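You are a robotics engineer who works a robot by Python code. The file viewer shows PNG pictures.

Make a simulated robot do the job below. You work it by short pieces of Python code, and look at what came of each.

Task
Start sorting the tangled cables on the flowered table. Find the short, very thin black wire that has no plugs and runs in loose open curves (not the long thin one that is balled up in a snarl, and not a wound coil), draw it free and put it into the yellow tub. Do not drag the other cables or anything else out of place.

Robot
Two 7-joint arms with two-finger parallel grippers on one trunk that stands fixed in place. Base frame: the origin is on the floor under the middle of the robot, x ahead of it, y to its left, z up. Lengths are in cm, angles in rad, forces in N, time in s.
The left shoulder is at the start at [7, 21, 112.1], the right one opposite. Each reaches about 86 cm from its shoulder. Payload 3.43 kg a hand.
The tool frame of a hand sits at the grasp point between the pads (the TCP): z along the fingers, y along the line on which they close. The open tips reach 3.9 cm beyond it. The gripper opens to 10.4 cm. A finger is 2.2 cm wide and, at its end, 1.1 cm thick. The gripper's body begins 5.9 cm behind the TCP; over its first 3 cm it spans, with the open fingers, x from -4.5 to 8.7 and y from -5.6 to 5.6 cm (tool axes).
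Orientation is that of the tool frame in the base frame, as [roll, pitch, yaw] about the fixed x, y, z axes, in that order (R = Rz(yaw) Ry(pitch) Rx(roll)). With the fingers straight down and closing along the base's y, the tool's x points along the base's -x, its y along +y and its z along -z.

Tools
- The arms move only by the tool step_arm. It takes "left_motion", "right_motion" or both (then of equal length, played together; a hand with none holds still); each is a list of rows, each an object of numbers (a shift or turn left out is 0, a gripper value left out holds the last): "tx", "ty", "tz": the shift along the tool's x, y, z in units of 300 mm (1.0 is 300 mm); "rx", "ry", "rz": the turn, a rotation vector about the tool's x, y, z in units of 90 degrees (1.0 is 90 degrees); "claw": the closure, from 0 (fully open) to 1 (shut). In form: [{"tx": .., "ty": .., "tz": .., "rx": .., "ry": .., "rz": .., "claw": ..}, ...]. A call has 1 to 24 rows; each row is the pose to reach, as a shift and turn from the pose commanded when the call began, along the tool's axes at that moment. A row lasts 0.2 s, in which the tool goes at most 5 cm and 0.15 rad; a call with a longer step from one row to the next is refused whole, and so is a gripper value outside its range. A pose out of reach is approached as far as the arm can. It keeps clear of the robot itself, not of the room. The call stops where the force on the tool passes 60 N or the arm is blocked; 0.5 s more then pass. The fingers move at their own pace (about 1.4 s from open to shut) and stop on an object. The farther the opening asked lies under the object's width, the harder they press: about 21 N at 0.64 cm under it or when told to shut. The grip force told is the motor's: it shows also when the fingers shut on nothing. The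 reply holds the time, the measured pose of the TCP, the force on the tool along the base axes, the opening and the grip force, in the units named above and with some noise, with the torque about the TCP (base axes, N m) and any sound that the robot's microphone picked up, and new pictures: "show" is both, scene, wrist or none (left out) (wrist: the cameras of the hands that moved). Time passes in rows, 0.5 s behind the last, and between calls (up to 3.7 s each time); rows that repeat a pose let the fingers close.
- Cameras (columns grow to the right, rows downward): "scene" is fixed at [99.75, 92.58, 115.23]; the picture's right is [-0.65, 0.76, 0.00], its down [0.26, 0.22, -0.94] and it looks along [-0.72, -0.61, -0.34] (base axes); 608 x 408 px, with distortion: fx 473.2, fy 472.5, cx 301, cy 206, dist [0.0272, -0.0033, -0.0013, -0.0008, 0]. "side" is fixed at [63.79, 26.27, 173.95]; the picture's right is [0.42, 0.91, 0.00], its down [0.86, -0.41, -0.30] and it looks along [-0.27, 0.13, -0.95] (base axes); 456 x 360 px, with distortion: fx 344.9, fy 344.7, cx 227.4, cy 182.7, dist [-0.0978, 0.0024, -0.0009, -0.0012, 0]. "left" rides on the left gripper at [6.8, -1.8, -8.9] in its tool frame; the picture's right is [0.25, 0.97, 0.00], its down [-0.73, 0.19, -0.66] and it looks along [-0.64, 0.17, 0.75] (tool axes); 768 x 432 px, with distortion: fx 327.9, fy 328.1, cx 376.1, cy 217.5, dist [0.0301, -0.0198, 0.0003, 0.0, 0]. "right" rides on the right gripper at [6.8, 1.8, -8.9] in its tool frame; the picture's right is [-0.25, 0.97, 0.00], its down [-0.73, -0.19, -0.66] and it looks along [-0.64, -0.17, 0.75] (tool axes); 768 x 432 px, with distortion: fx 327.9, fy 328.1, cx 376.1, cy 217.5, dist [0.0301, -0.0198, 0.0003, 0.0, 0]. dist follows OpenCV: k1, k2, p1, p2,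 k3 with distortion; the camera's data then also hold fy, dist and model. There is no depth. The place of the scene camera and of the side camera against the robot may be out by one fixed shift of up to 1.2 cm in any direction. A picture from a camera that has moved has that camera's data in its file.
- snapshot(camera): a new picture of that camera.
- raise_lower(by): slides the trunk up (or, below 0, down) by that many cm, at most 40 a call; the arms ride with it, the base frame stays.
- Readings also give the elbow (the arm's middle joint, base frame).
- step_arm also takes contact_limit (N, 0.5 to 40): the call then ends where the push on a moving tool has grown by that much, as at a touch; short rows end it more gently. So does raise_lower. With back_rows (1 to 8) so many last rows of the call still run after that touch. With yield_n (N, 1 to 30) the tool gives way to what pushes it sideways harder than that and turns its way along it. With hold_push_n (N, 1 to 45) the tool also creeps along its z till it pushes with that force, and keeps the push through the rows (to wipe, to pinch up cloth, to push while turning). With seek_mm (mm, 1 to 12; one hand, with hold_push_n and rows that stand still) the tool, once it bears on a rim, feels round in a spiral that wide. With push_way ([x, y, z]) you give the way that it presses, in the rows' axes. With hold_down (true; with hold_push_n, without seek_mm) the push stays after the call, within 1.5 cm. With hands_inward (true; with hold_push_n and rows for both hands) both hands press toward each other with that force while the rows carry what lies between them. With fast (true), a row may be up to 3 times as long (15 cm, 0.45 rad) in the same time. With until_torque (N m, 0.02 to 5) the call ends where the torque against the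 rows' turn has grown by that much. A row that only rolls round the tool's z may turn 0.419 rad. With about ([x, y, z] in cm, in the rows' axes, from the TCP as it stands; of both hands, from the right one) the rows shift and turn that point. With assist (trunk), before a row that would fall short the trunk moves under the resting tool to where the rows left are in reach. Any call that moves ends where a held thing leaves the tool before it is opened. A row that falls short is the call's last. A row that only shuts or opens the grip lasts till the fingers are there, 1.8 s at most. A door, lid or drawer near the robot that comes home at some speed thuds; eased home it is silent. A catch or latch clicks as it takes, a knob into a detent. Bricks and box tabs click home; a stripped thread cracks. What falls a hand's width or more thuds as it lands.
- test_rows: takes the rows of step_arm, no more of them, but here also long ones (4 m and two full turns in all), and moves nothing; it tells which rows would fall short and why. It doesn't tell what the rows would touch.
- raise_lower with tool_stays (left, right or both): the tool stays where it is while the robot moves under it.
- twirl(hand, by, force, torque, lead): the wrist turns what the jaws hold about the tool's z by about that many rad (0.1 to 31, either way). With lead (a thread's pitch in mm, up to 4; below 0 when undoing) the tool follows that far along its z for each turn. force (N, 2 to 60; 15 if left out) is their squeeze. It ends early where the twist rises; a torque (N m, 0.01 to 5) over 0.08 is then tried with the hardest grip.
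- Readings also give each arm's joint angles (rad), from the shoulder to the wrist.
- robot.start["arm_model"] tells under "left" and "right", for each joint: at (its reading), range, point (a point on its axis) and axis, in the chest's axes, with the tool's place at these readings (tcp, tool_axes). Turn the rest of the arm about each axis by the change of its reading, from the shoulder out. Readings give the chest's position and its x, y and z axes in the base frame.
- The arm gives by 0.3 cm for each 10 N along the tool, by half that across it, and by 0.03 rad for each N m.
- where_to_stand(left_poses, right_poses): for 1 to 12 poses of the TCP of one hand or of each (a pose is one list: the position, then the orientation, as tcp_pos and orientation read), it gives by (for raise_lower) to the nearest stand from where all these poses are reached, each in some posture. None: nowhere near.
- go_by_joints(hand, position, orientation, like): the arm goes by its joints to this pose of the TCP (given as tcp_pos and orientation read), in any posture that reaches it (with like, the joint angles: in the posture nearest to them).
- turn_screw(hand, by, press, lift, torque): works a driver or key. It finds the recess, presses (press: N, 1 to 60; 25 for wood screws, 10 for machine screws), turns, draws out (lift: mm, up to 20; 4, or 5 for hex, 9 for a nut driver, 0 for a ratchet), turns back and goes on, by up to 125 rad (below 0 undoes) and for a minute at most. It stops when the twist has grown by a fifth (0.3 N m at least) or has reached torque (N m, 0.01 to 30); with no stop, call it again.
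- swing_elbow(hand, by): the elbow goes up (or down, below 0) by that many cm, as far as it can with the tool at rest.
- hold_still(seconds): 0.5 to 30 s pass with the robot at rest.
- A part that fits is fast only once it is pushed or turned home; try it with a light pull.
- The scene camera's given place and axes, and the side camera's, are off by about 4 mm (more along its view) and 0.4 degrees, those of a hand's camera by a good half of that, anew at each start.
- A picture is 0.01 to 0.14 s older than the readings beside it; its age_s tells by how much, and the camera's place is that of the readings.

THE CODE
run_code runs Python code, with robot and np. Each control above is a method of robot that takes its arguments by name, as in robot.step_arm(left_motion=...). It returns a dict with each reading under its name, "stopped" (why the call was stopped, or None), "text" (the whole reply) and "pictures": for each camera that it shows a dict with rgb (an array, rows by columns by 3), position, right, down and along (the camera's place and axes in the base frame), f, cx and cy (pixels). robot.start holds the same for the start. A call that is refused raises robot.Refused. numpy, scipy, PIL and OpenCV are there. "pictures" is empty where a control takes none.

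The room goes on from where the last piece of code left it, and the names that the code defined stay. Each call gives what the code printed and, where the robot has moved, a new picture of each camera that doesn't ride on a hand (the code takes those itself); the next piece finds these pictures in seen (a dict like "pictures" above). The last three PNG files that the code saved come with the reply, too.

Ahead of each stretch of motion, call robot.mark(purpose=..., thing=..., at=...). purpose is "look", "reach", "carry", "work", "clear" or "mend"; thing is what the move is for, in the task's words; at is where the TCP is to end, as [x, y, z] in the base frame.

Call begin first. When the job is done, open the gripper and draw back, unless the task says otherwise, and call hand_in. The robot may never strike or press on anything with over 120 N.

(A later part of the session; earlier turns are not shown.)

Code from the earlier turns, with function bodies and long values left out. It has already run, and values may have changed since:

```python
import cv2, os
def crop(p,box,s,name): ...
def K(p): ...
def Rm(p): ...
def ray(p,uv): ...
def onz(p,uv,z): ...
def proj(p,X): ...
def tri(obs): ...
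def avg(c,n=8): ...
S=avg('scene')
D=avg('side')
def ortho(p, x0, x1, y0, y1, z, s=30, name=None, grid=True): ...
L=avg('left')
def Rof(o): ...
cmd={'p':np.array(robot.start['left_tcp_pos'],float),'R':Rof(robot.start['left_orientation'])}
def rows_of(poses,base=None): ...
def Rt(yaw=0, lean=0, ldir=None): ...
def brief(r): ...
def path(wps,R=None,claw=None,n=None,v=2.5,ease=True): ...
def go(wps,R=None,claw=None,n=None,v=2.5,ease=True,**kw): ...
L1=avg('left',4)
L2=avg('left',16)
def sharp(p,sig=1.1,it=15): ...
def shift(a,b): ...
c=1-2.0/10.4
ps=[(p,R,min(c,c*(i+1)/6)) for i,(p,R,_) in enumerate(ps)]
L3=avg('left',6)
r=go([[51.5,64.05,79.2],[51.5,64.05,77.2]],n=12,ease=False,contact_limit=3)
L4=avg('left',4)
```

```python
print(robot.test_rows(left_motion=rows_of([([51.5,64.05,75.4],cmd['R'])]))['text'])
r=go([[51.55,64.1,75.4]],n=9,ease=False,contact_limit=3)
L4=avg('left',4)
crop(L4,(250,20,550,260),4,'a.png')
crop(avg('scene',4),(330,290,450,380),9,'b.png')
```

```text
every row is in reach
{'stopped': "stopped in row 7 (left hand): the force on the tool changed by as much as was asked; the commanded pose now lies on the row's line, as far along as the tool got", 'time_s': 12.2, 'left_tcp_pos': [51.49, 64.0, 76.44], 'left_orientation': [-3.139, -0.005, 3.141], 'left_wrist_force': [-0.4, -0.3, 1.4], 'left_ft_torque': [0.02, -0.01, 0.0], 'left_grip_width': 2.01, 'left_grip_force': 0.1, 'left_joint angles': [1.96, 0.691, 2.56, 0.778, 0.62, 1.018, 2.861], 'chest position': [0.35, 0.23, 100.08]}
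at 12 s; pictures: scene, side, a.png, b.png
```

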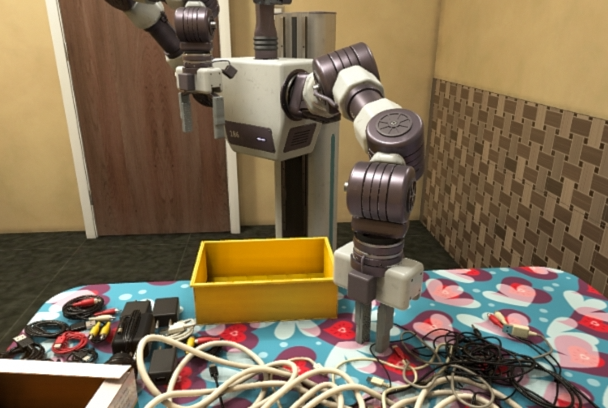

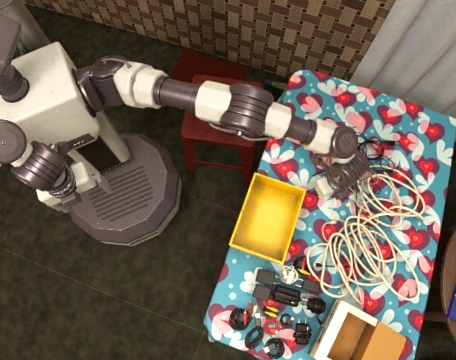

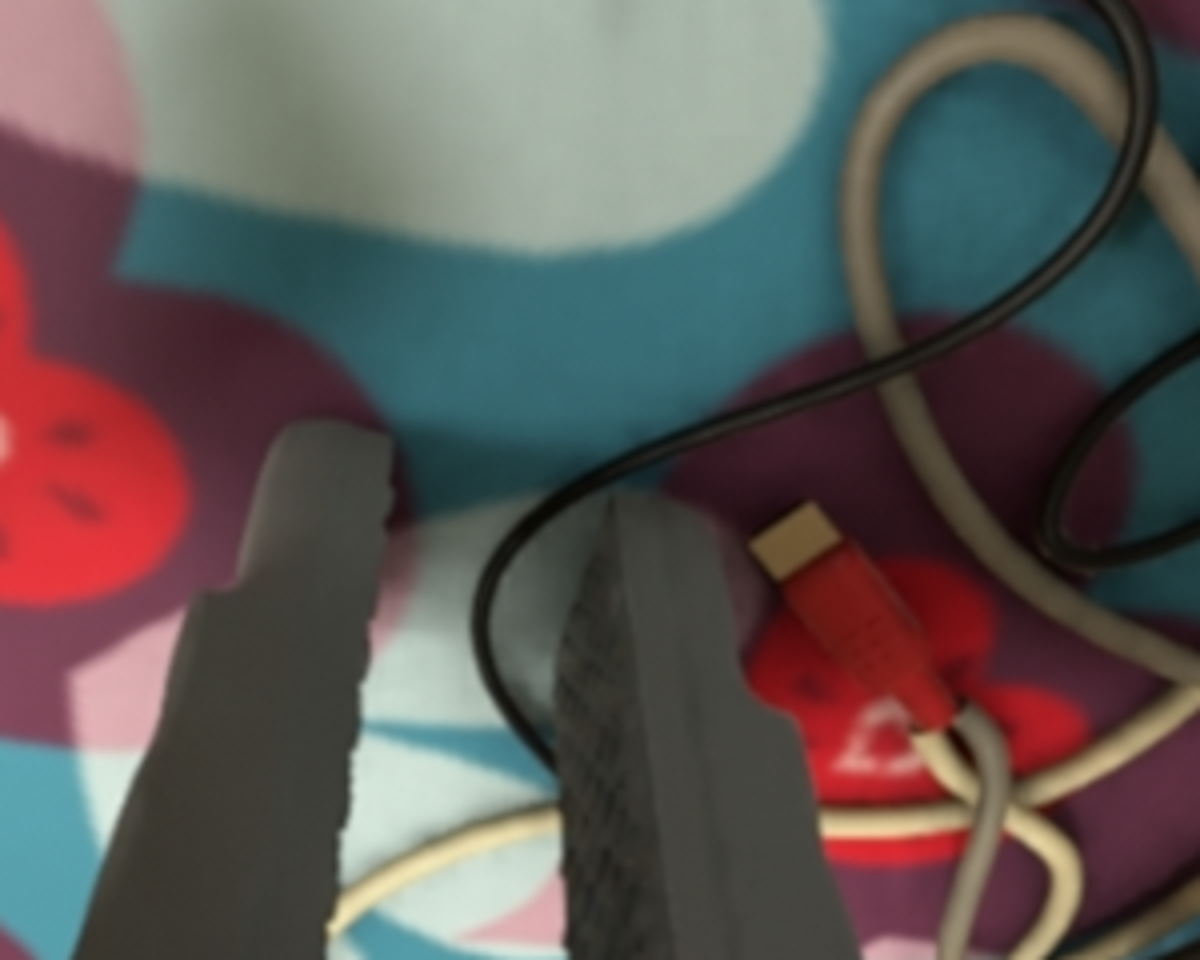

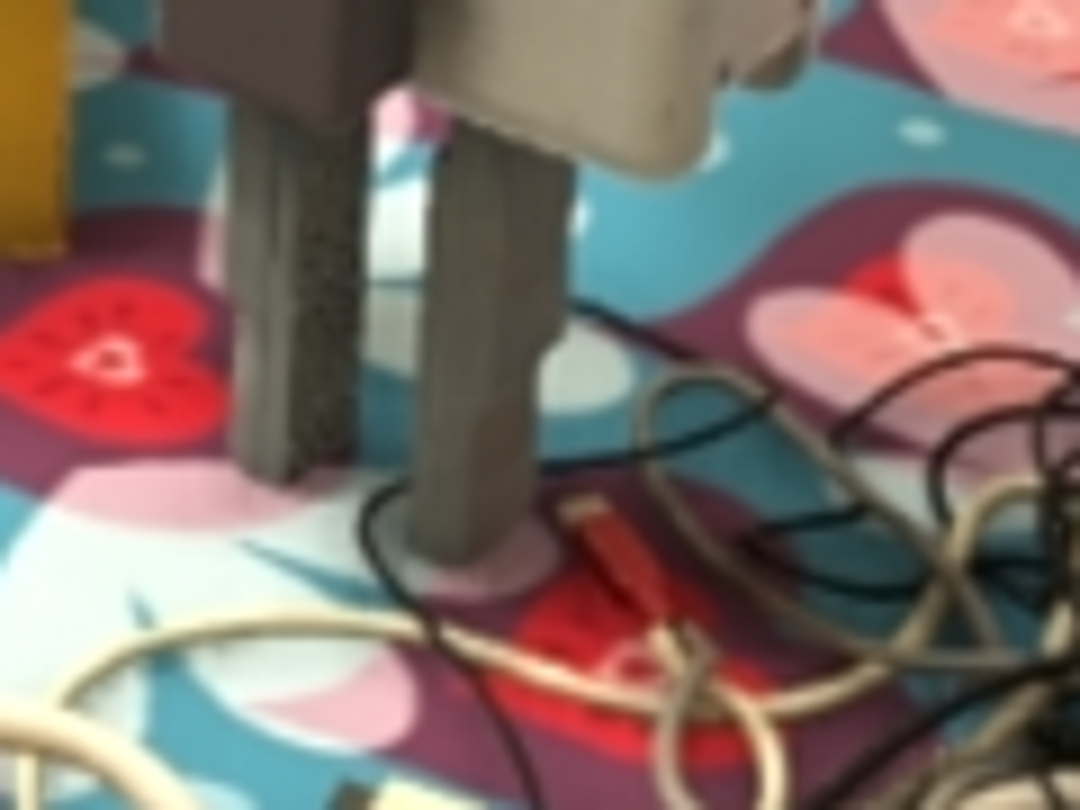

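```python
ZT=76.44
r=robot.step_arm(left_motion=[{'claw':1.0}]); brief(r); cmd['claw']=1.0
L5=avg('left',4)
crop(L5,(200,0,680,330),3,'a.png')
crop(avg('scene',4),(330,290,450,380),9,'b.png')
```

```text
{'stopped': None, 'time_s': 13.2, 'left_tcp_pos': [51.52, 63.95, 76.45], 'left_orientation': [-3.137, -0.006, 3.141], 'left_wrist_force': [0.4, 0.3, -0.2], 'left_ft_torque': [0.01, 0.0, 0.0], 'left_grip_width': 0.04, 'left_grip_force': 20.9, 'left_joint angles': [1.962, 0.689, 2.56, 0.78, 0.618, 1.018, 2.861], 'chest position': [0.36, 0.25, 100.08]}
at 13 s; pictures: scene, side, a.png, b.png
```

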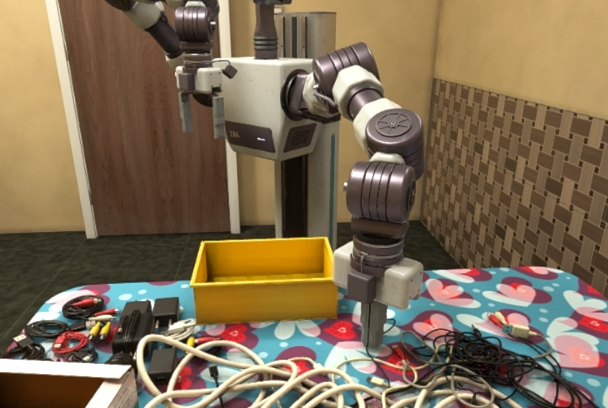

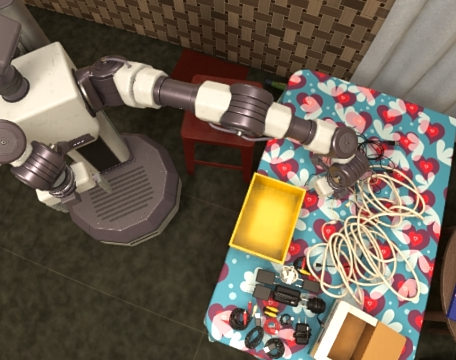

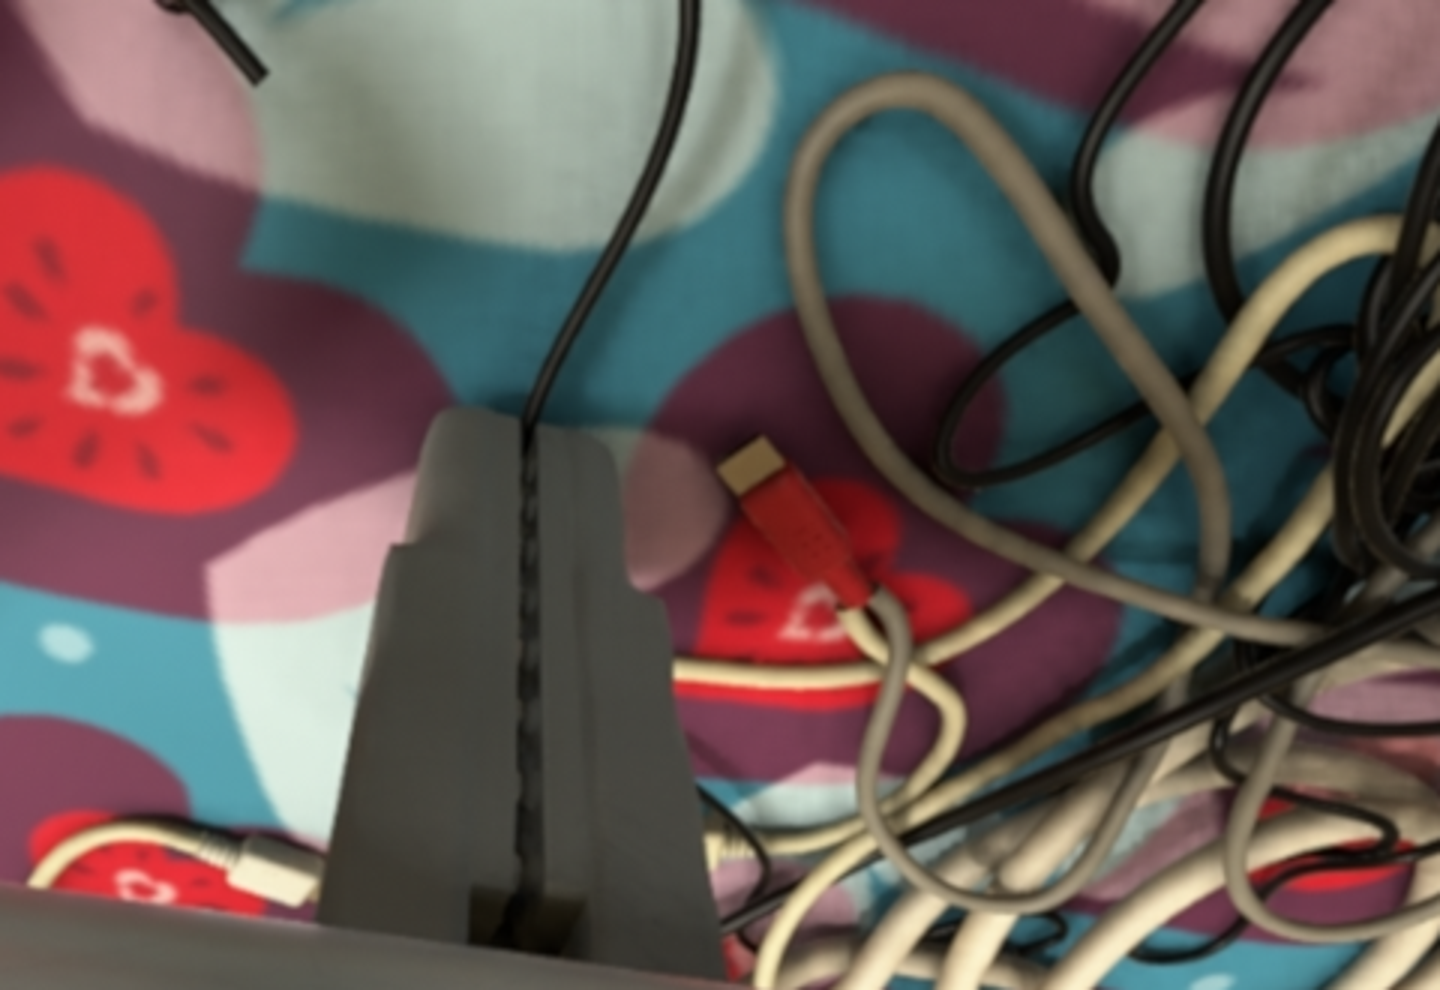

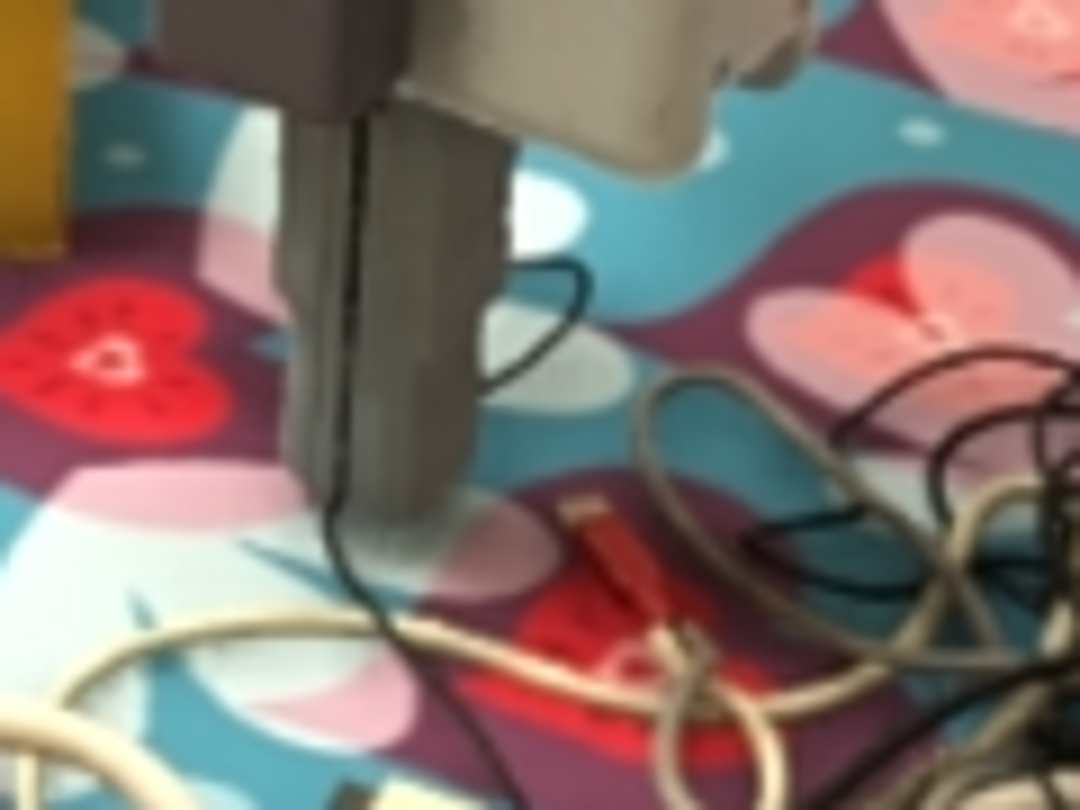

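```python
def look(tag=''):
    global Ln,Sn,Dn
    Ln=avg('left',5);Sn=avg('scene',5);Dn=avg('side',6)
    crop(Ln,(200,0,720,340),2.8,'a.png')
    bx=(330,280,590,408)
    a=np.vstack([S['rgb'][bx[1]:bx[3],bx[0]:bx[2]],Sn['rgb'][bx[1]:bx[3],bx[0]:bx[2]]]);crop(a,(0,0,a.shape[1],a.shape[0]),5,'b.png')
    bx=(295,115,435,260)
    a=np.hstack([D['rgb'][bx[1]:bx[3],bx[0]:bx[2]],Dn['rgb'][bx[1]:bx[3],bx[0]:bx[2]]]);crop(a,(0,0,a.shape[1],a.shape[0]),6,'c.png')
print(robot.test_rows(left_motion=rows_of([([49.5,61.8,82],cmd['R']),([49,57,87],cmd['R']),([50,44,95],cmd['R'])]))['text'])
robot.mark(purpose='work',thing='short thin black wire',at=[49.3,61.6,82.5])
r=go([[50.8,63.3,79],[49.3,61.6,82.5]],n=10,contact_limit=6)
look()
```

```text
every row is in reach
{'stopped': None, 'time_s': 16.5, 'left_tcp_pos': [49.26, 61.61, 82.51], 'left_orientation': [-3.139, -0.005, 3.141], 'left_wrist_force': [-1.4, 0.3, -0.4], 'left_ft_torque': [-0.03, 0.0, -0.01], 'left_grip_width': 0.04, 'left_grip_force': 20.5, 'left_joint angles': [2.185, 0.56, 2.361, 1.065, 0.66, 0.949, 2.836], 'chest position': [0.34, 0.22, 100.08]}
at 17 s; pictures: scene, side, a.png, b.png, c.png
```

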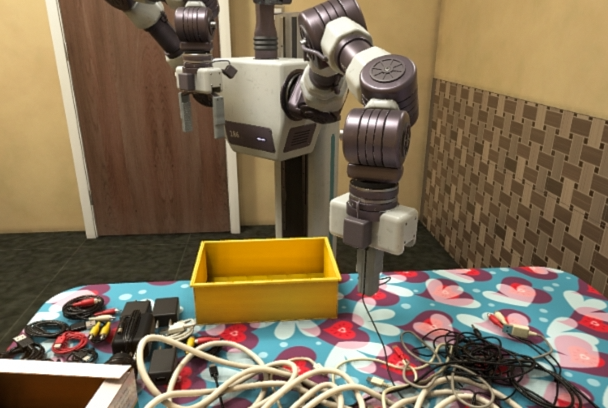

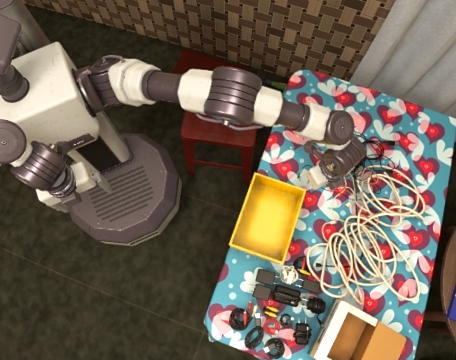

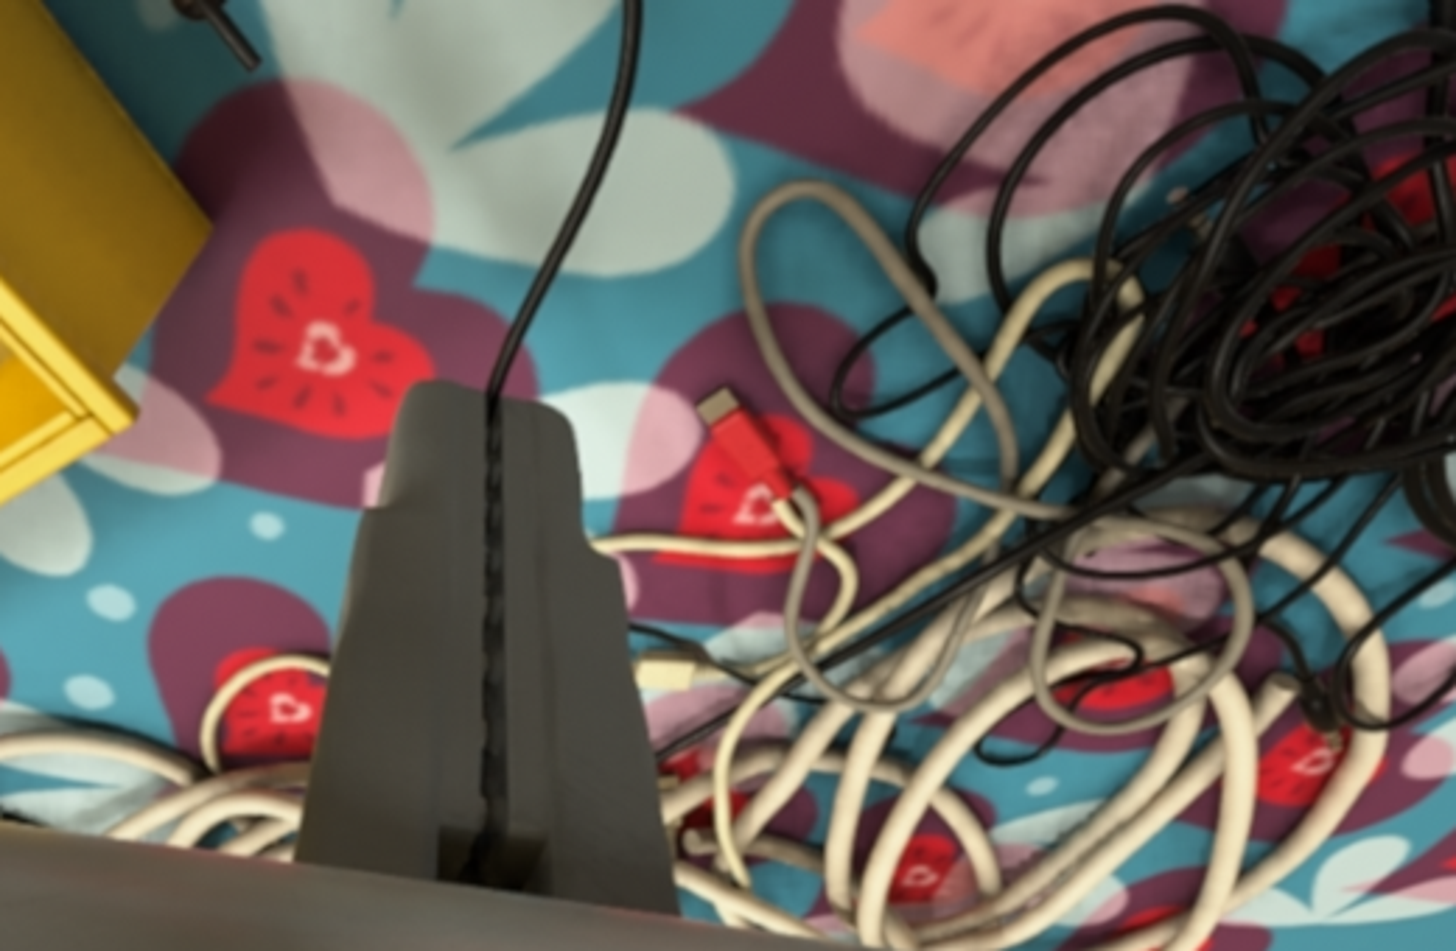

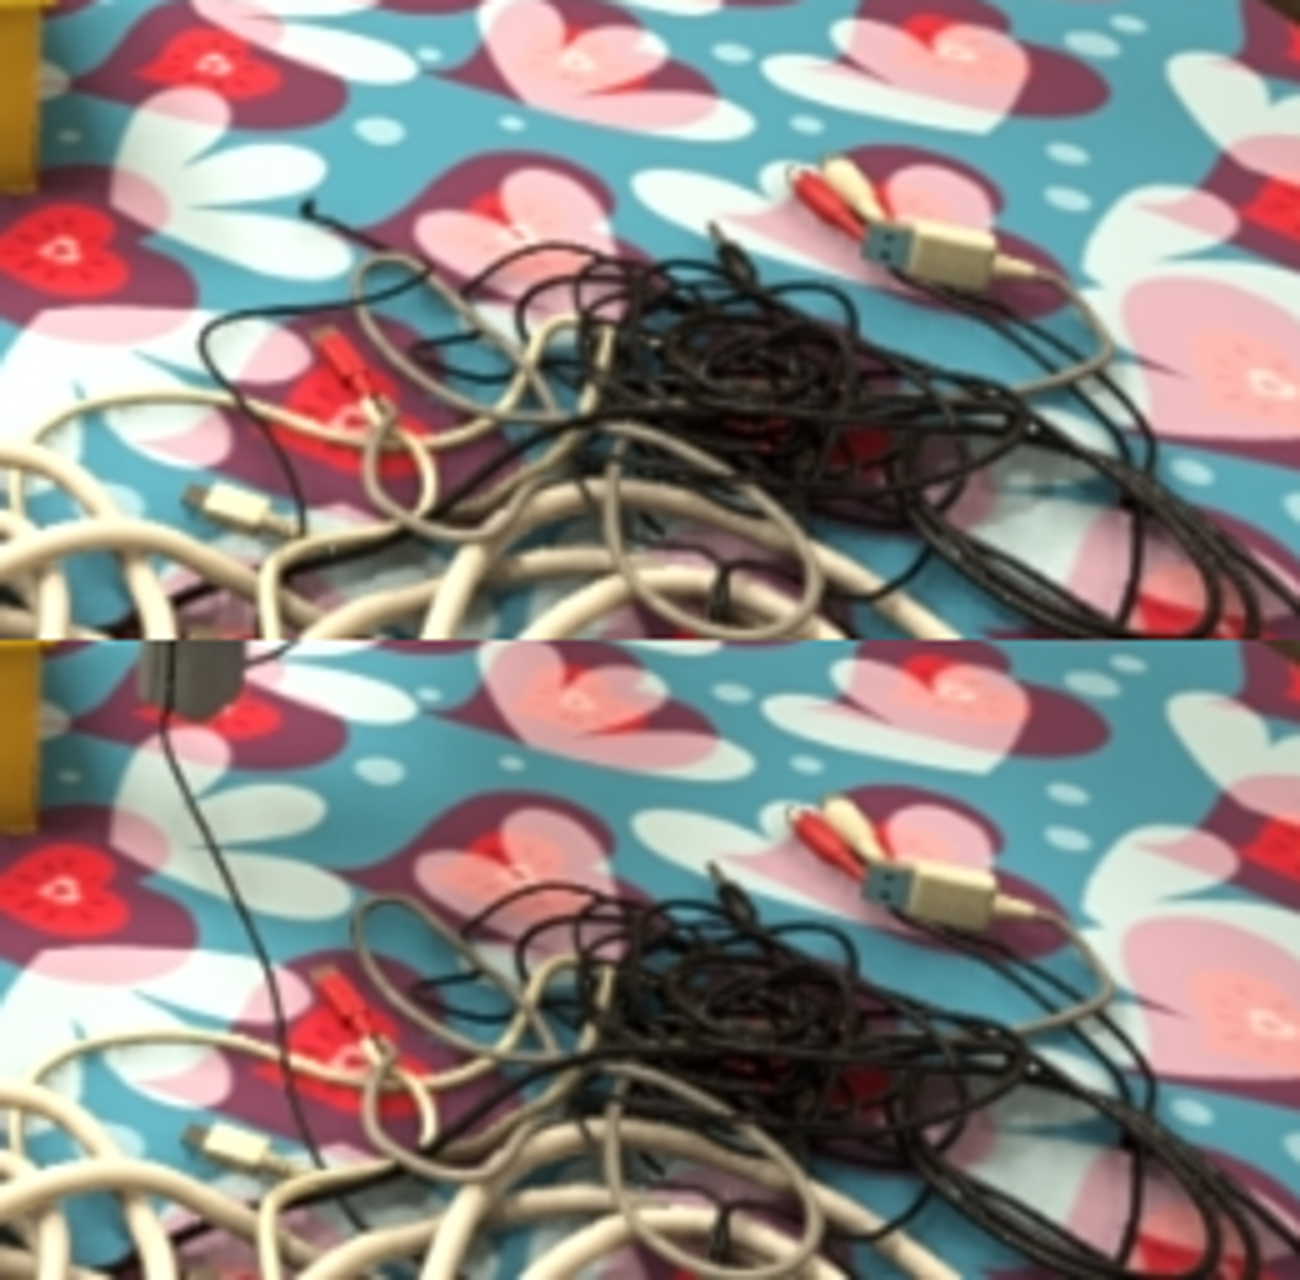

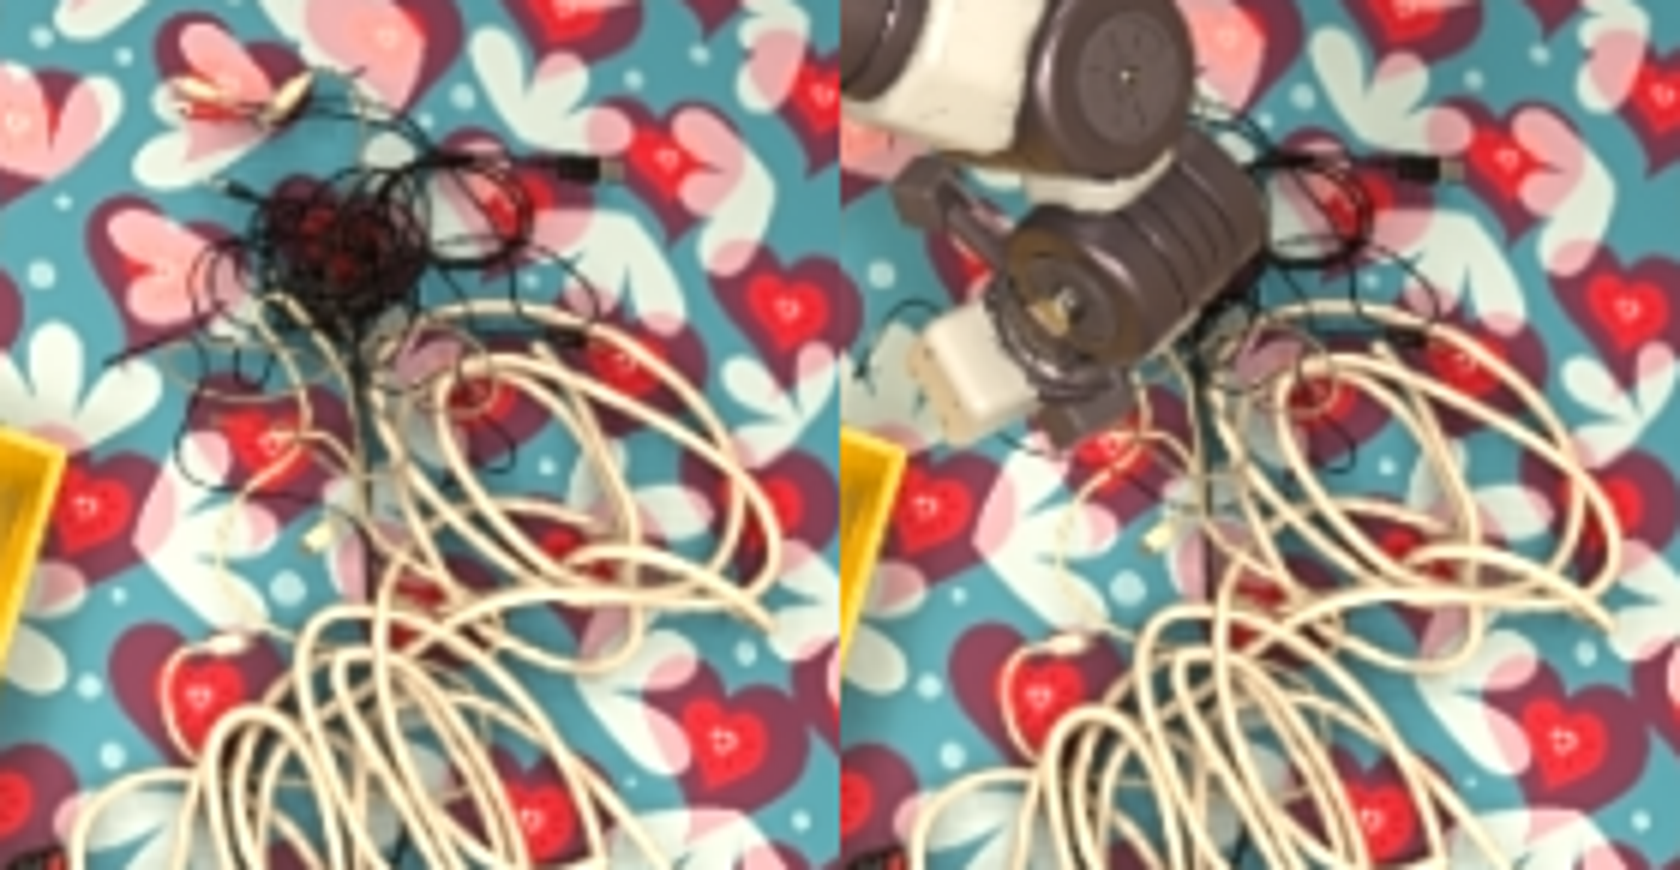

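```python
robot.mark(purpose='work',thing='short thin black wire',at=[49,56,86.5])
r=go([[49.1,59.5,85.2],[49,56,86.5]],n=10,contact_limit=5)
look()
```

```text
{'stopped': None, 'time_s': 19.9, 'left_tcp_pos': [48.86, 55.94, 86.42], 'left_orientation': [-3.139, -0.005, 3.141], 'left_wrist_force': [0.1, 0.7, 0.5], 'left_ft_torque': [0.01, 0.02, -0.01], 'left_grip_width': 0.04, 'left_grip_force': 20.6, 'left_joint angles': [2.293, 0.377, 2.264, 1.302, 0.721, 0.878, 2.88], 'chest position': [0.44, 0.13, 100.12]}
at 20 s; pictures: scene, side, a.png, b.png, c.png
```

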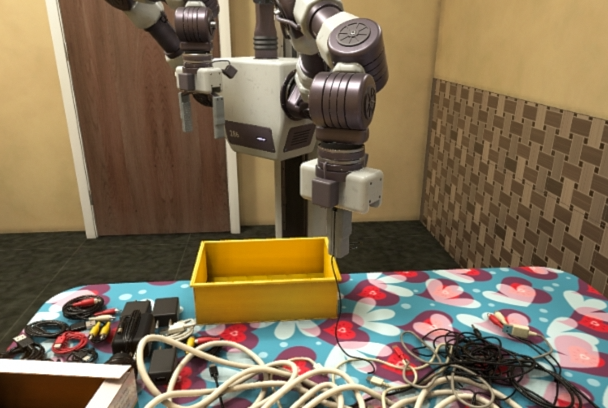

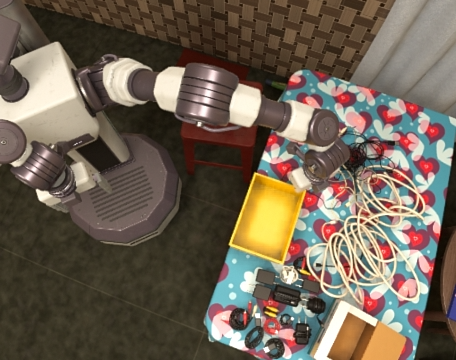

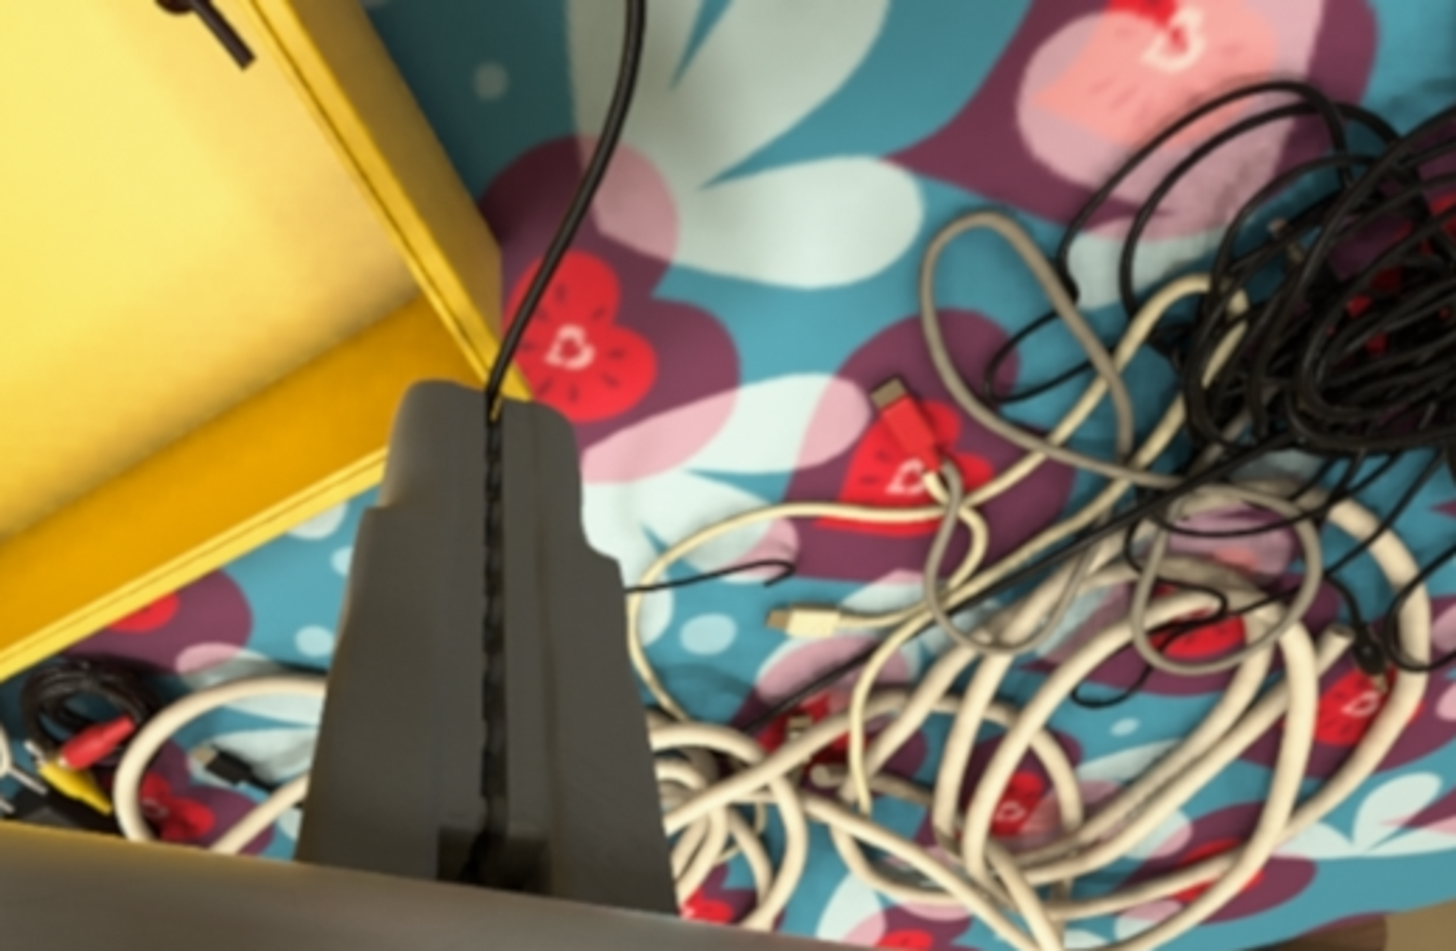

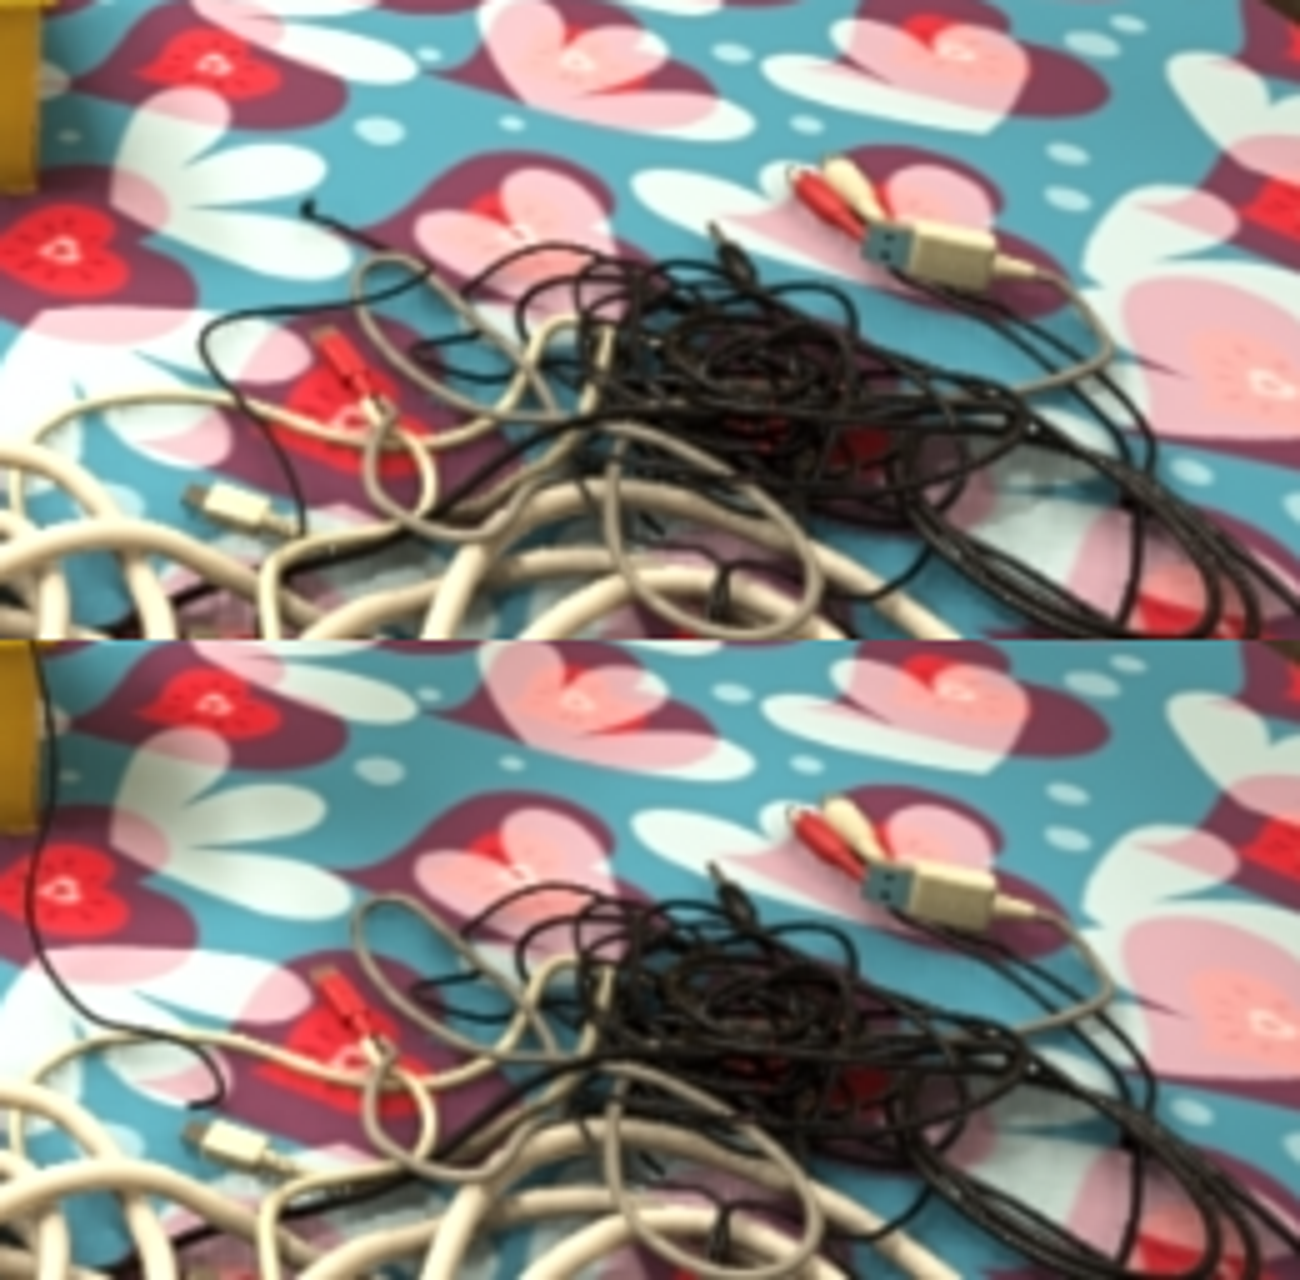

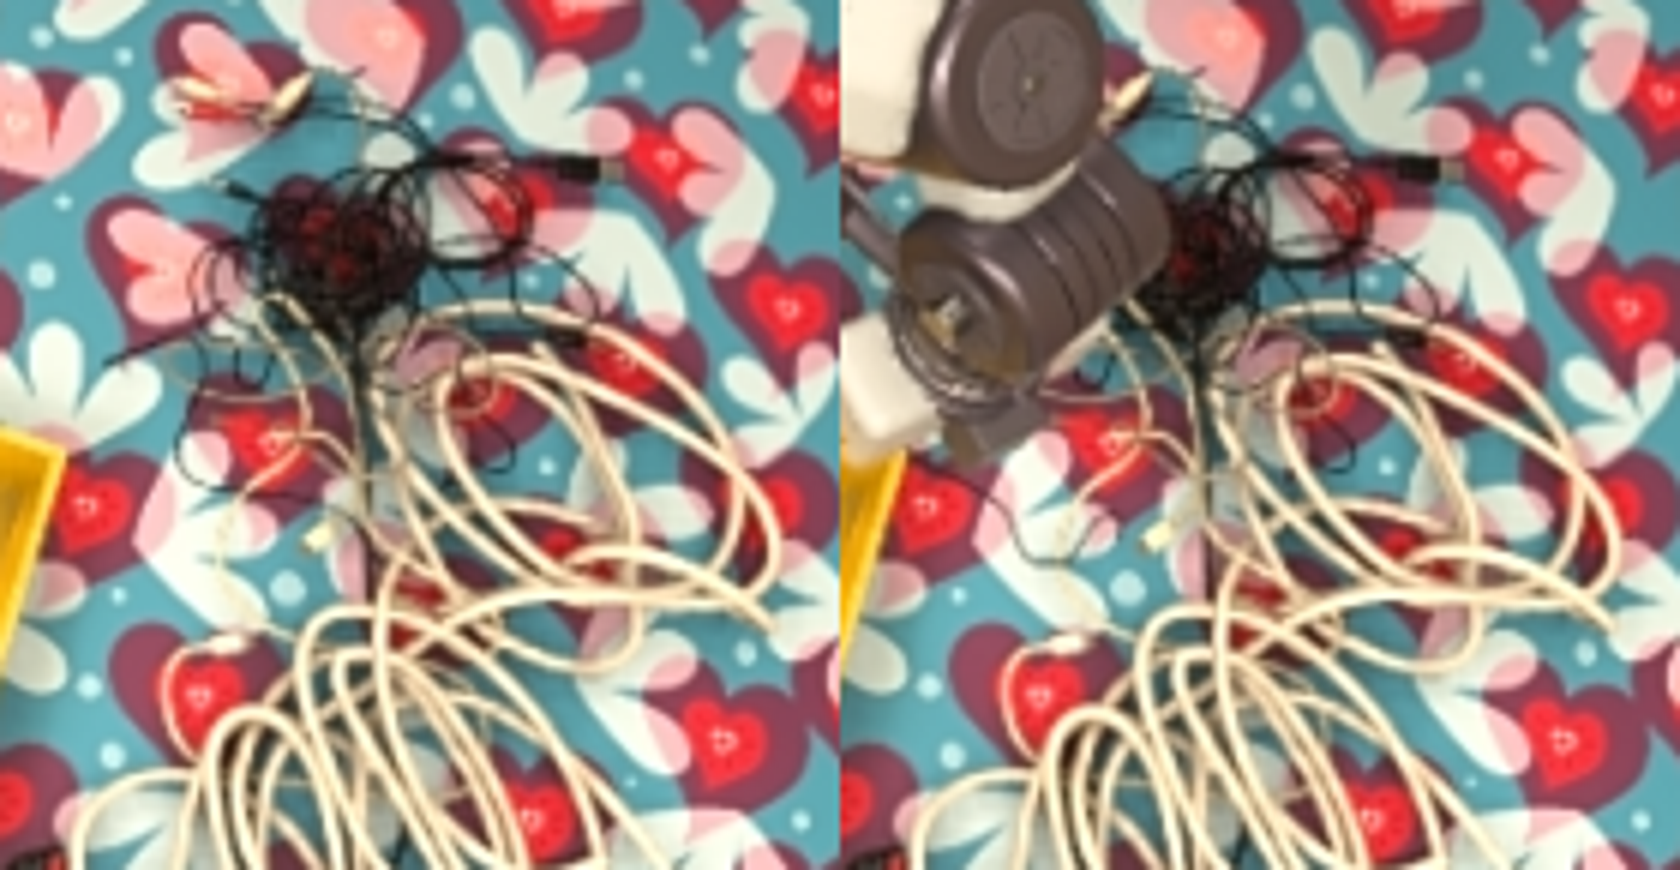

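```python
print('tail end',tri([(Sn,(330+190/5,280+(1107-640)/5)),(Ln,(200+765/2.8,583/2.8))]))
print('tail hook',tri([(Sn,(330+221/5,280+(1092-640)/5)),(Ln,(200+793/2.8,568/2.8)),(Dn,(295+(1105-840)/6,115+516/6))]))
crop(Sn,(180,200,420,400),6,'a.png')
crop(Dn,(220,150,370,280),9,'b.png')
ortho(L1,32,70,26,64,81.0,28,'c.png')
for yaw in [-45,-60,-75]:
    print(yaw,robot.test_rows(left_motion=rows_of([([49,54,96],Rt(yaw*0.2)),([49,45,98],Rt(yaw)),([49,45,79],Rt(yaw)),([45,45,100],Rt(yaw))]))['text'])
```

```text
tail end (array([56.42, 66.52, 74.26]), [array([-3.2,  0. ]), array([ 5.1, -1. ])])
tail hook (array([55.52, 67.06, 74.52]), [array([-2. , -0.4]), array([ 7.1, -0.8]), array([-0.5,  0.9])])
-45 every row is in reach
-60 every row is in reach
-75 every row is in reach
at 20 s; pictures: scene, side, a.png, b.png, c.png
```

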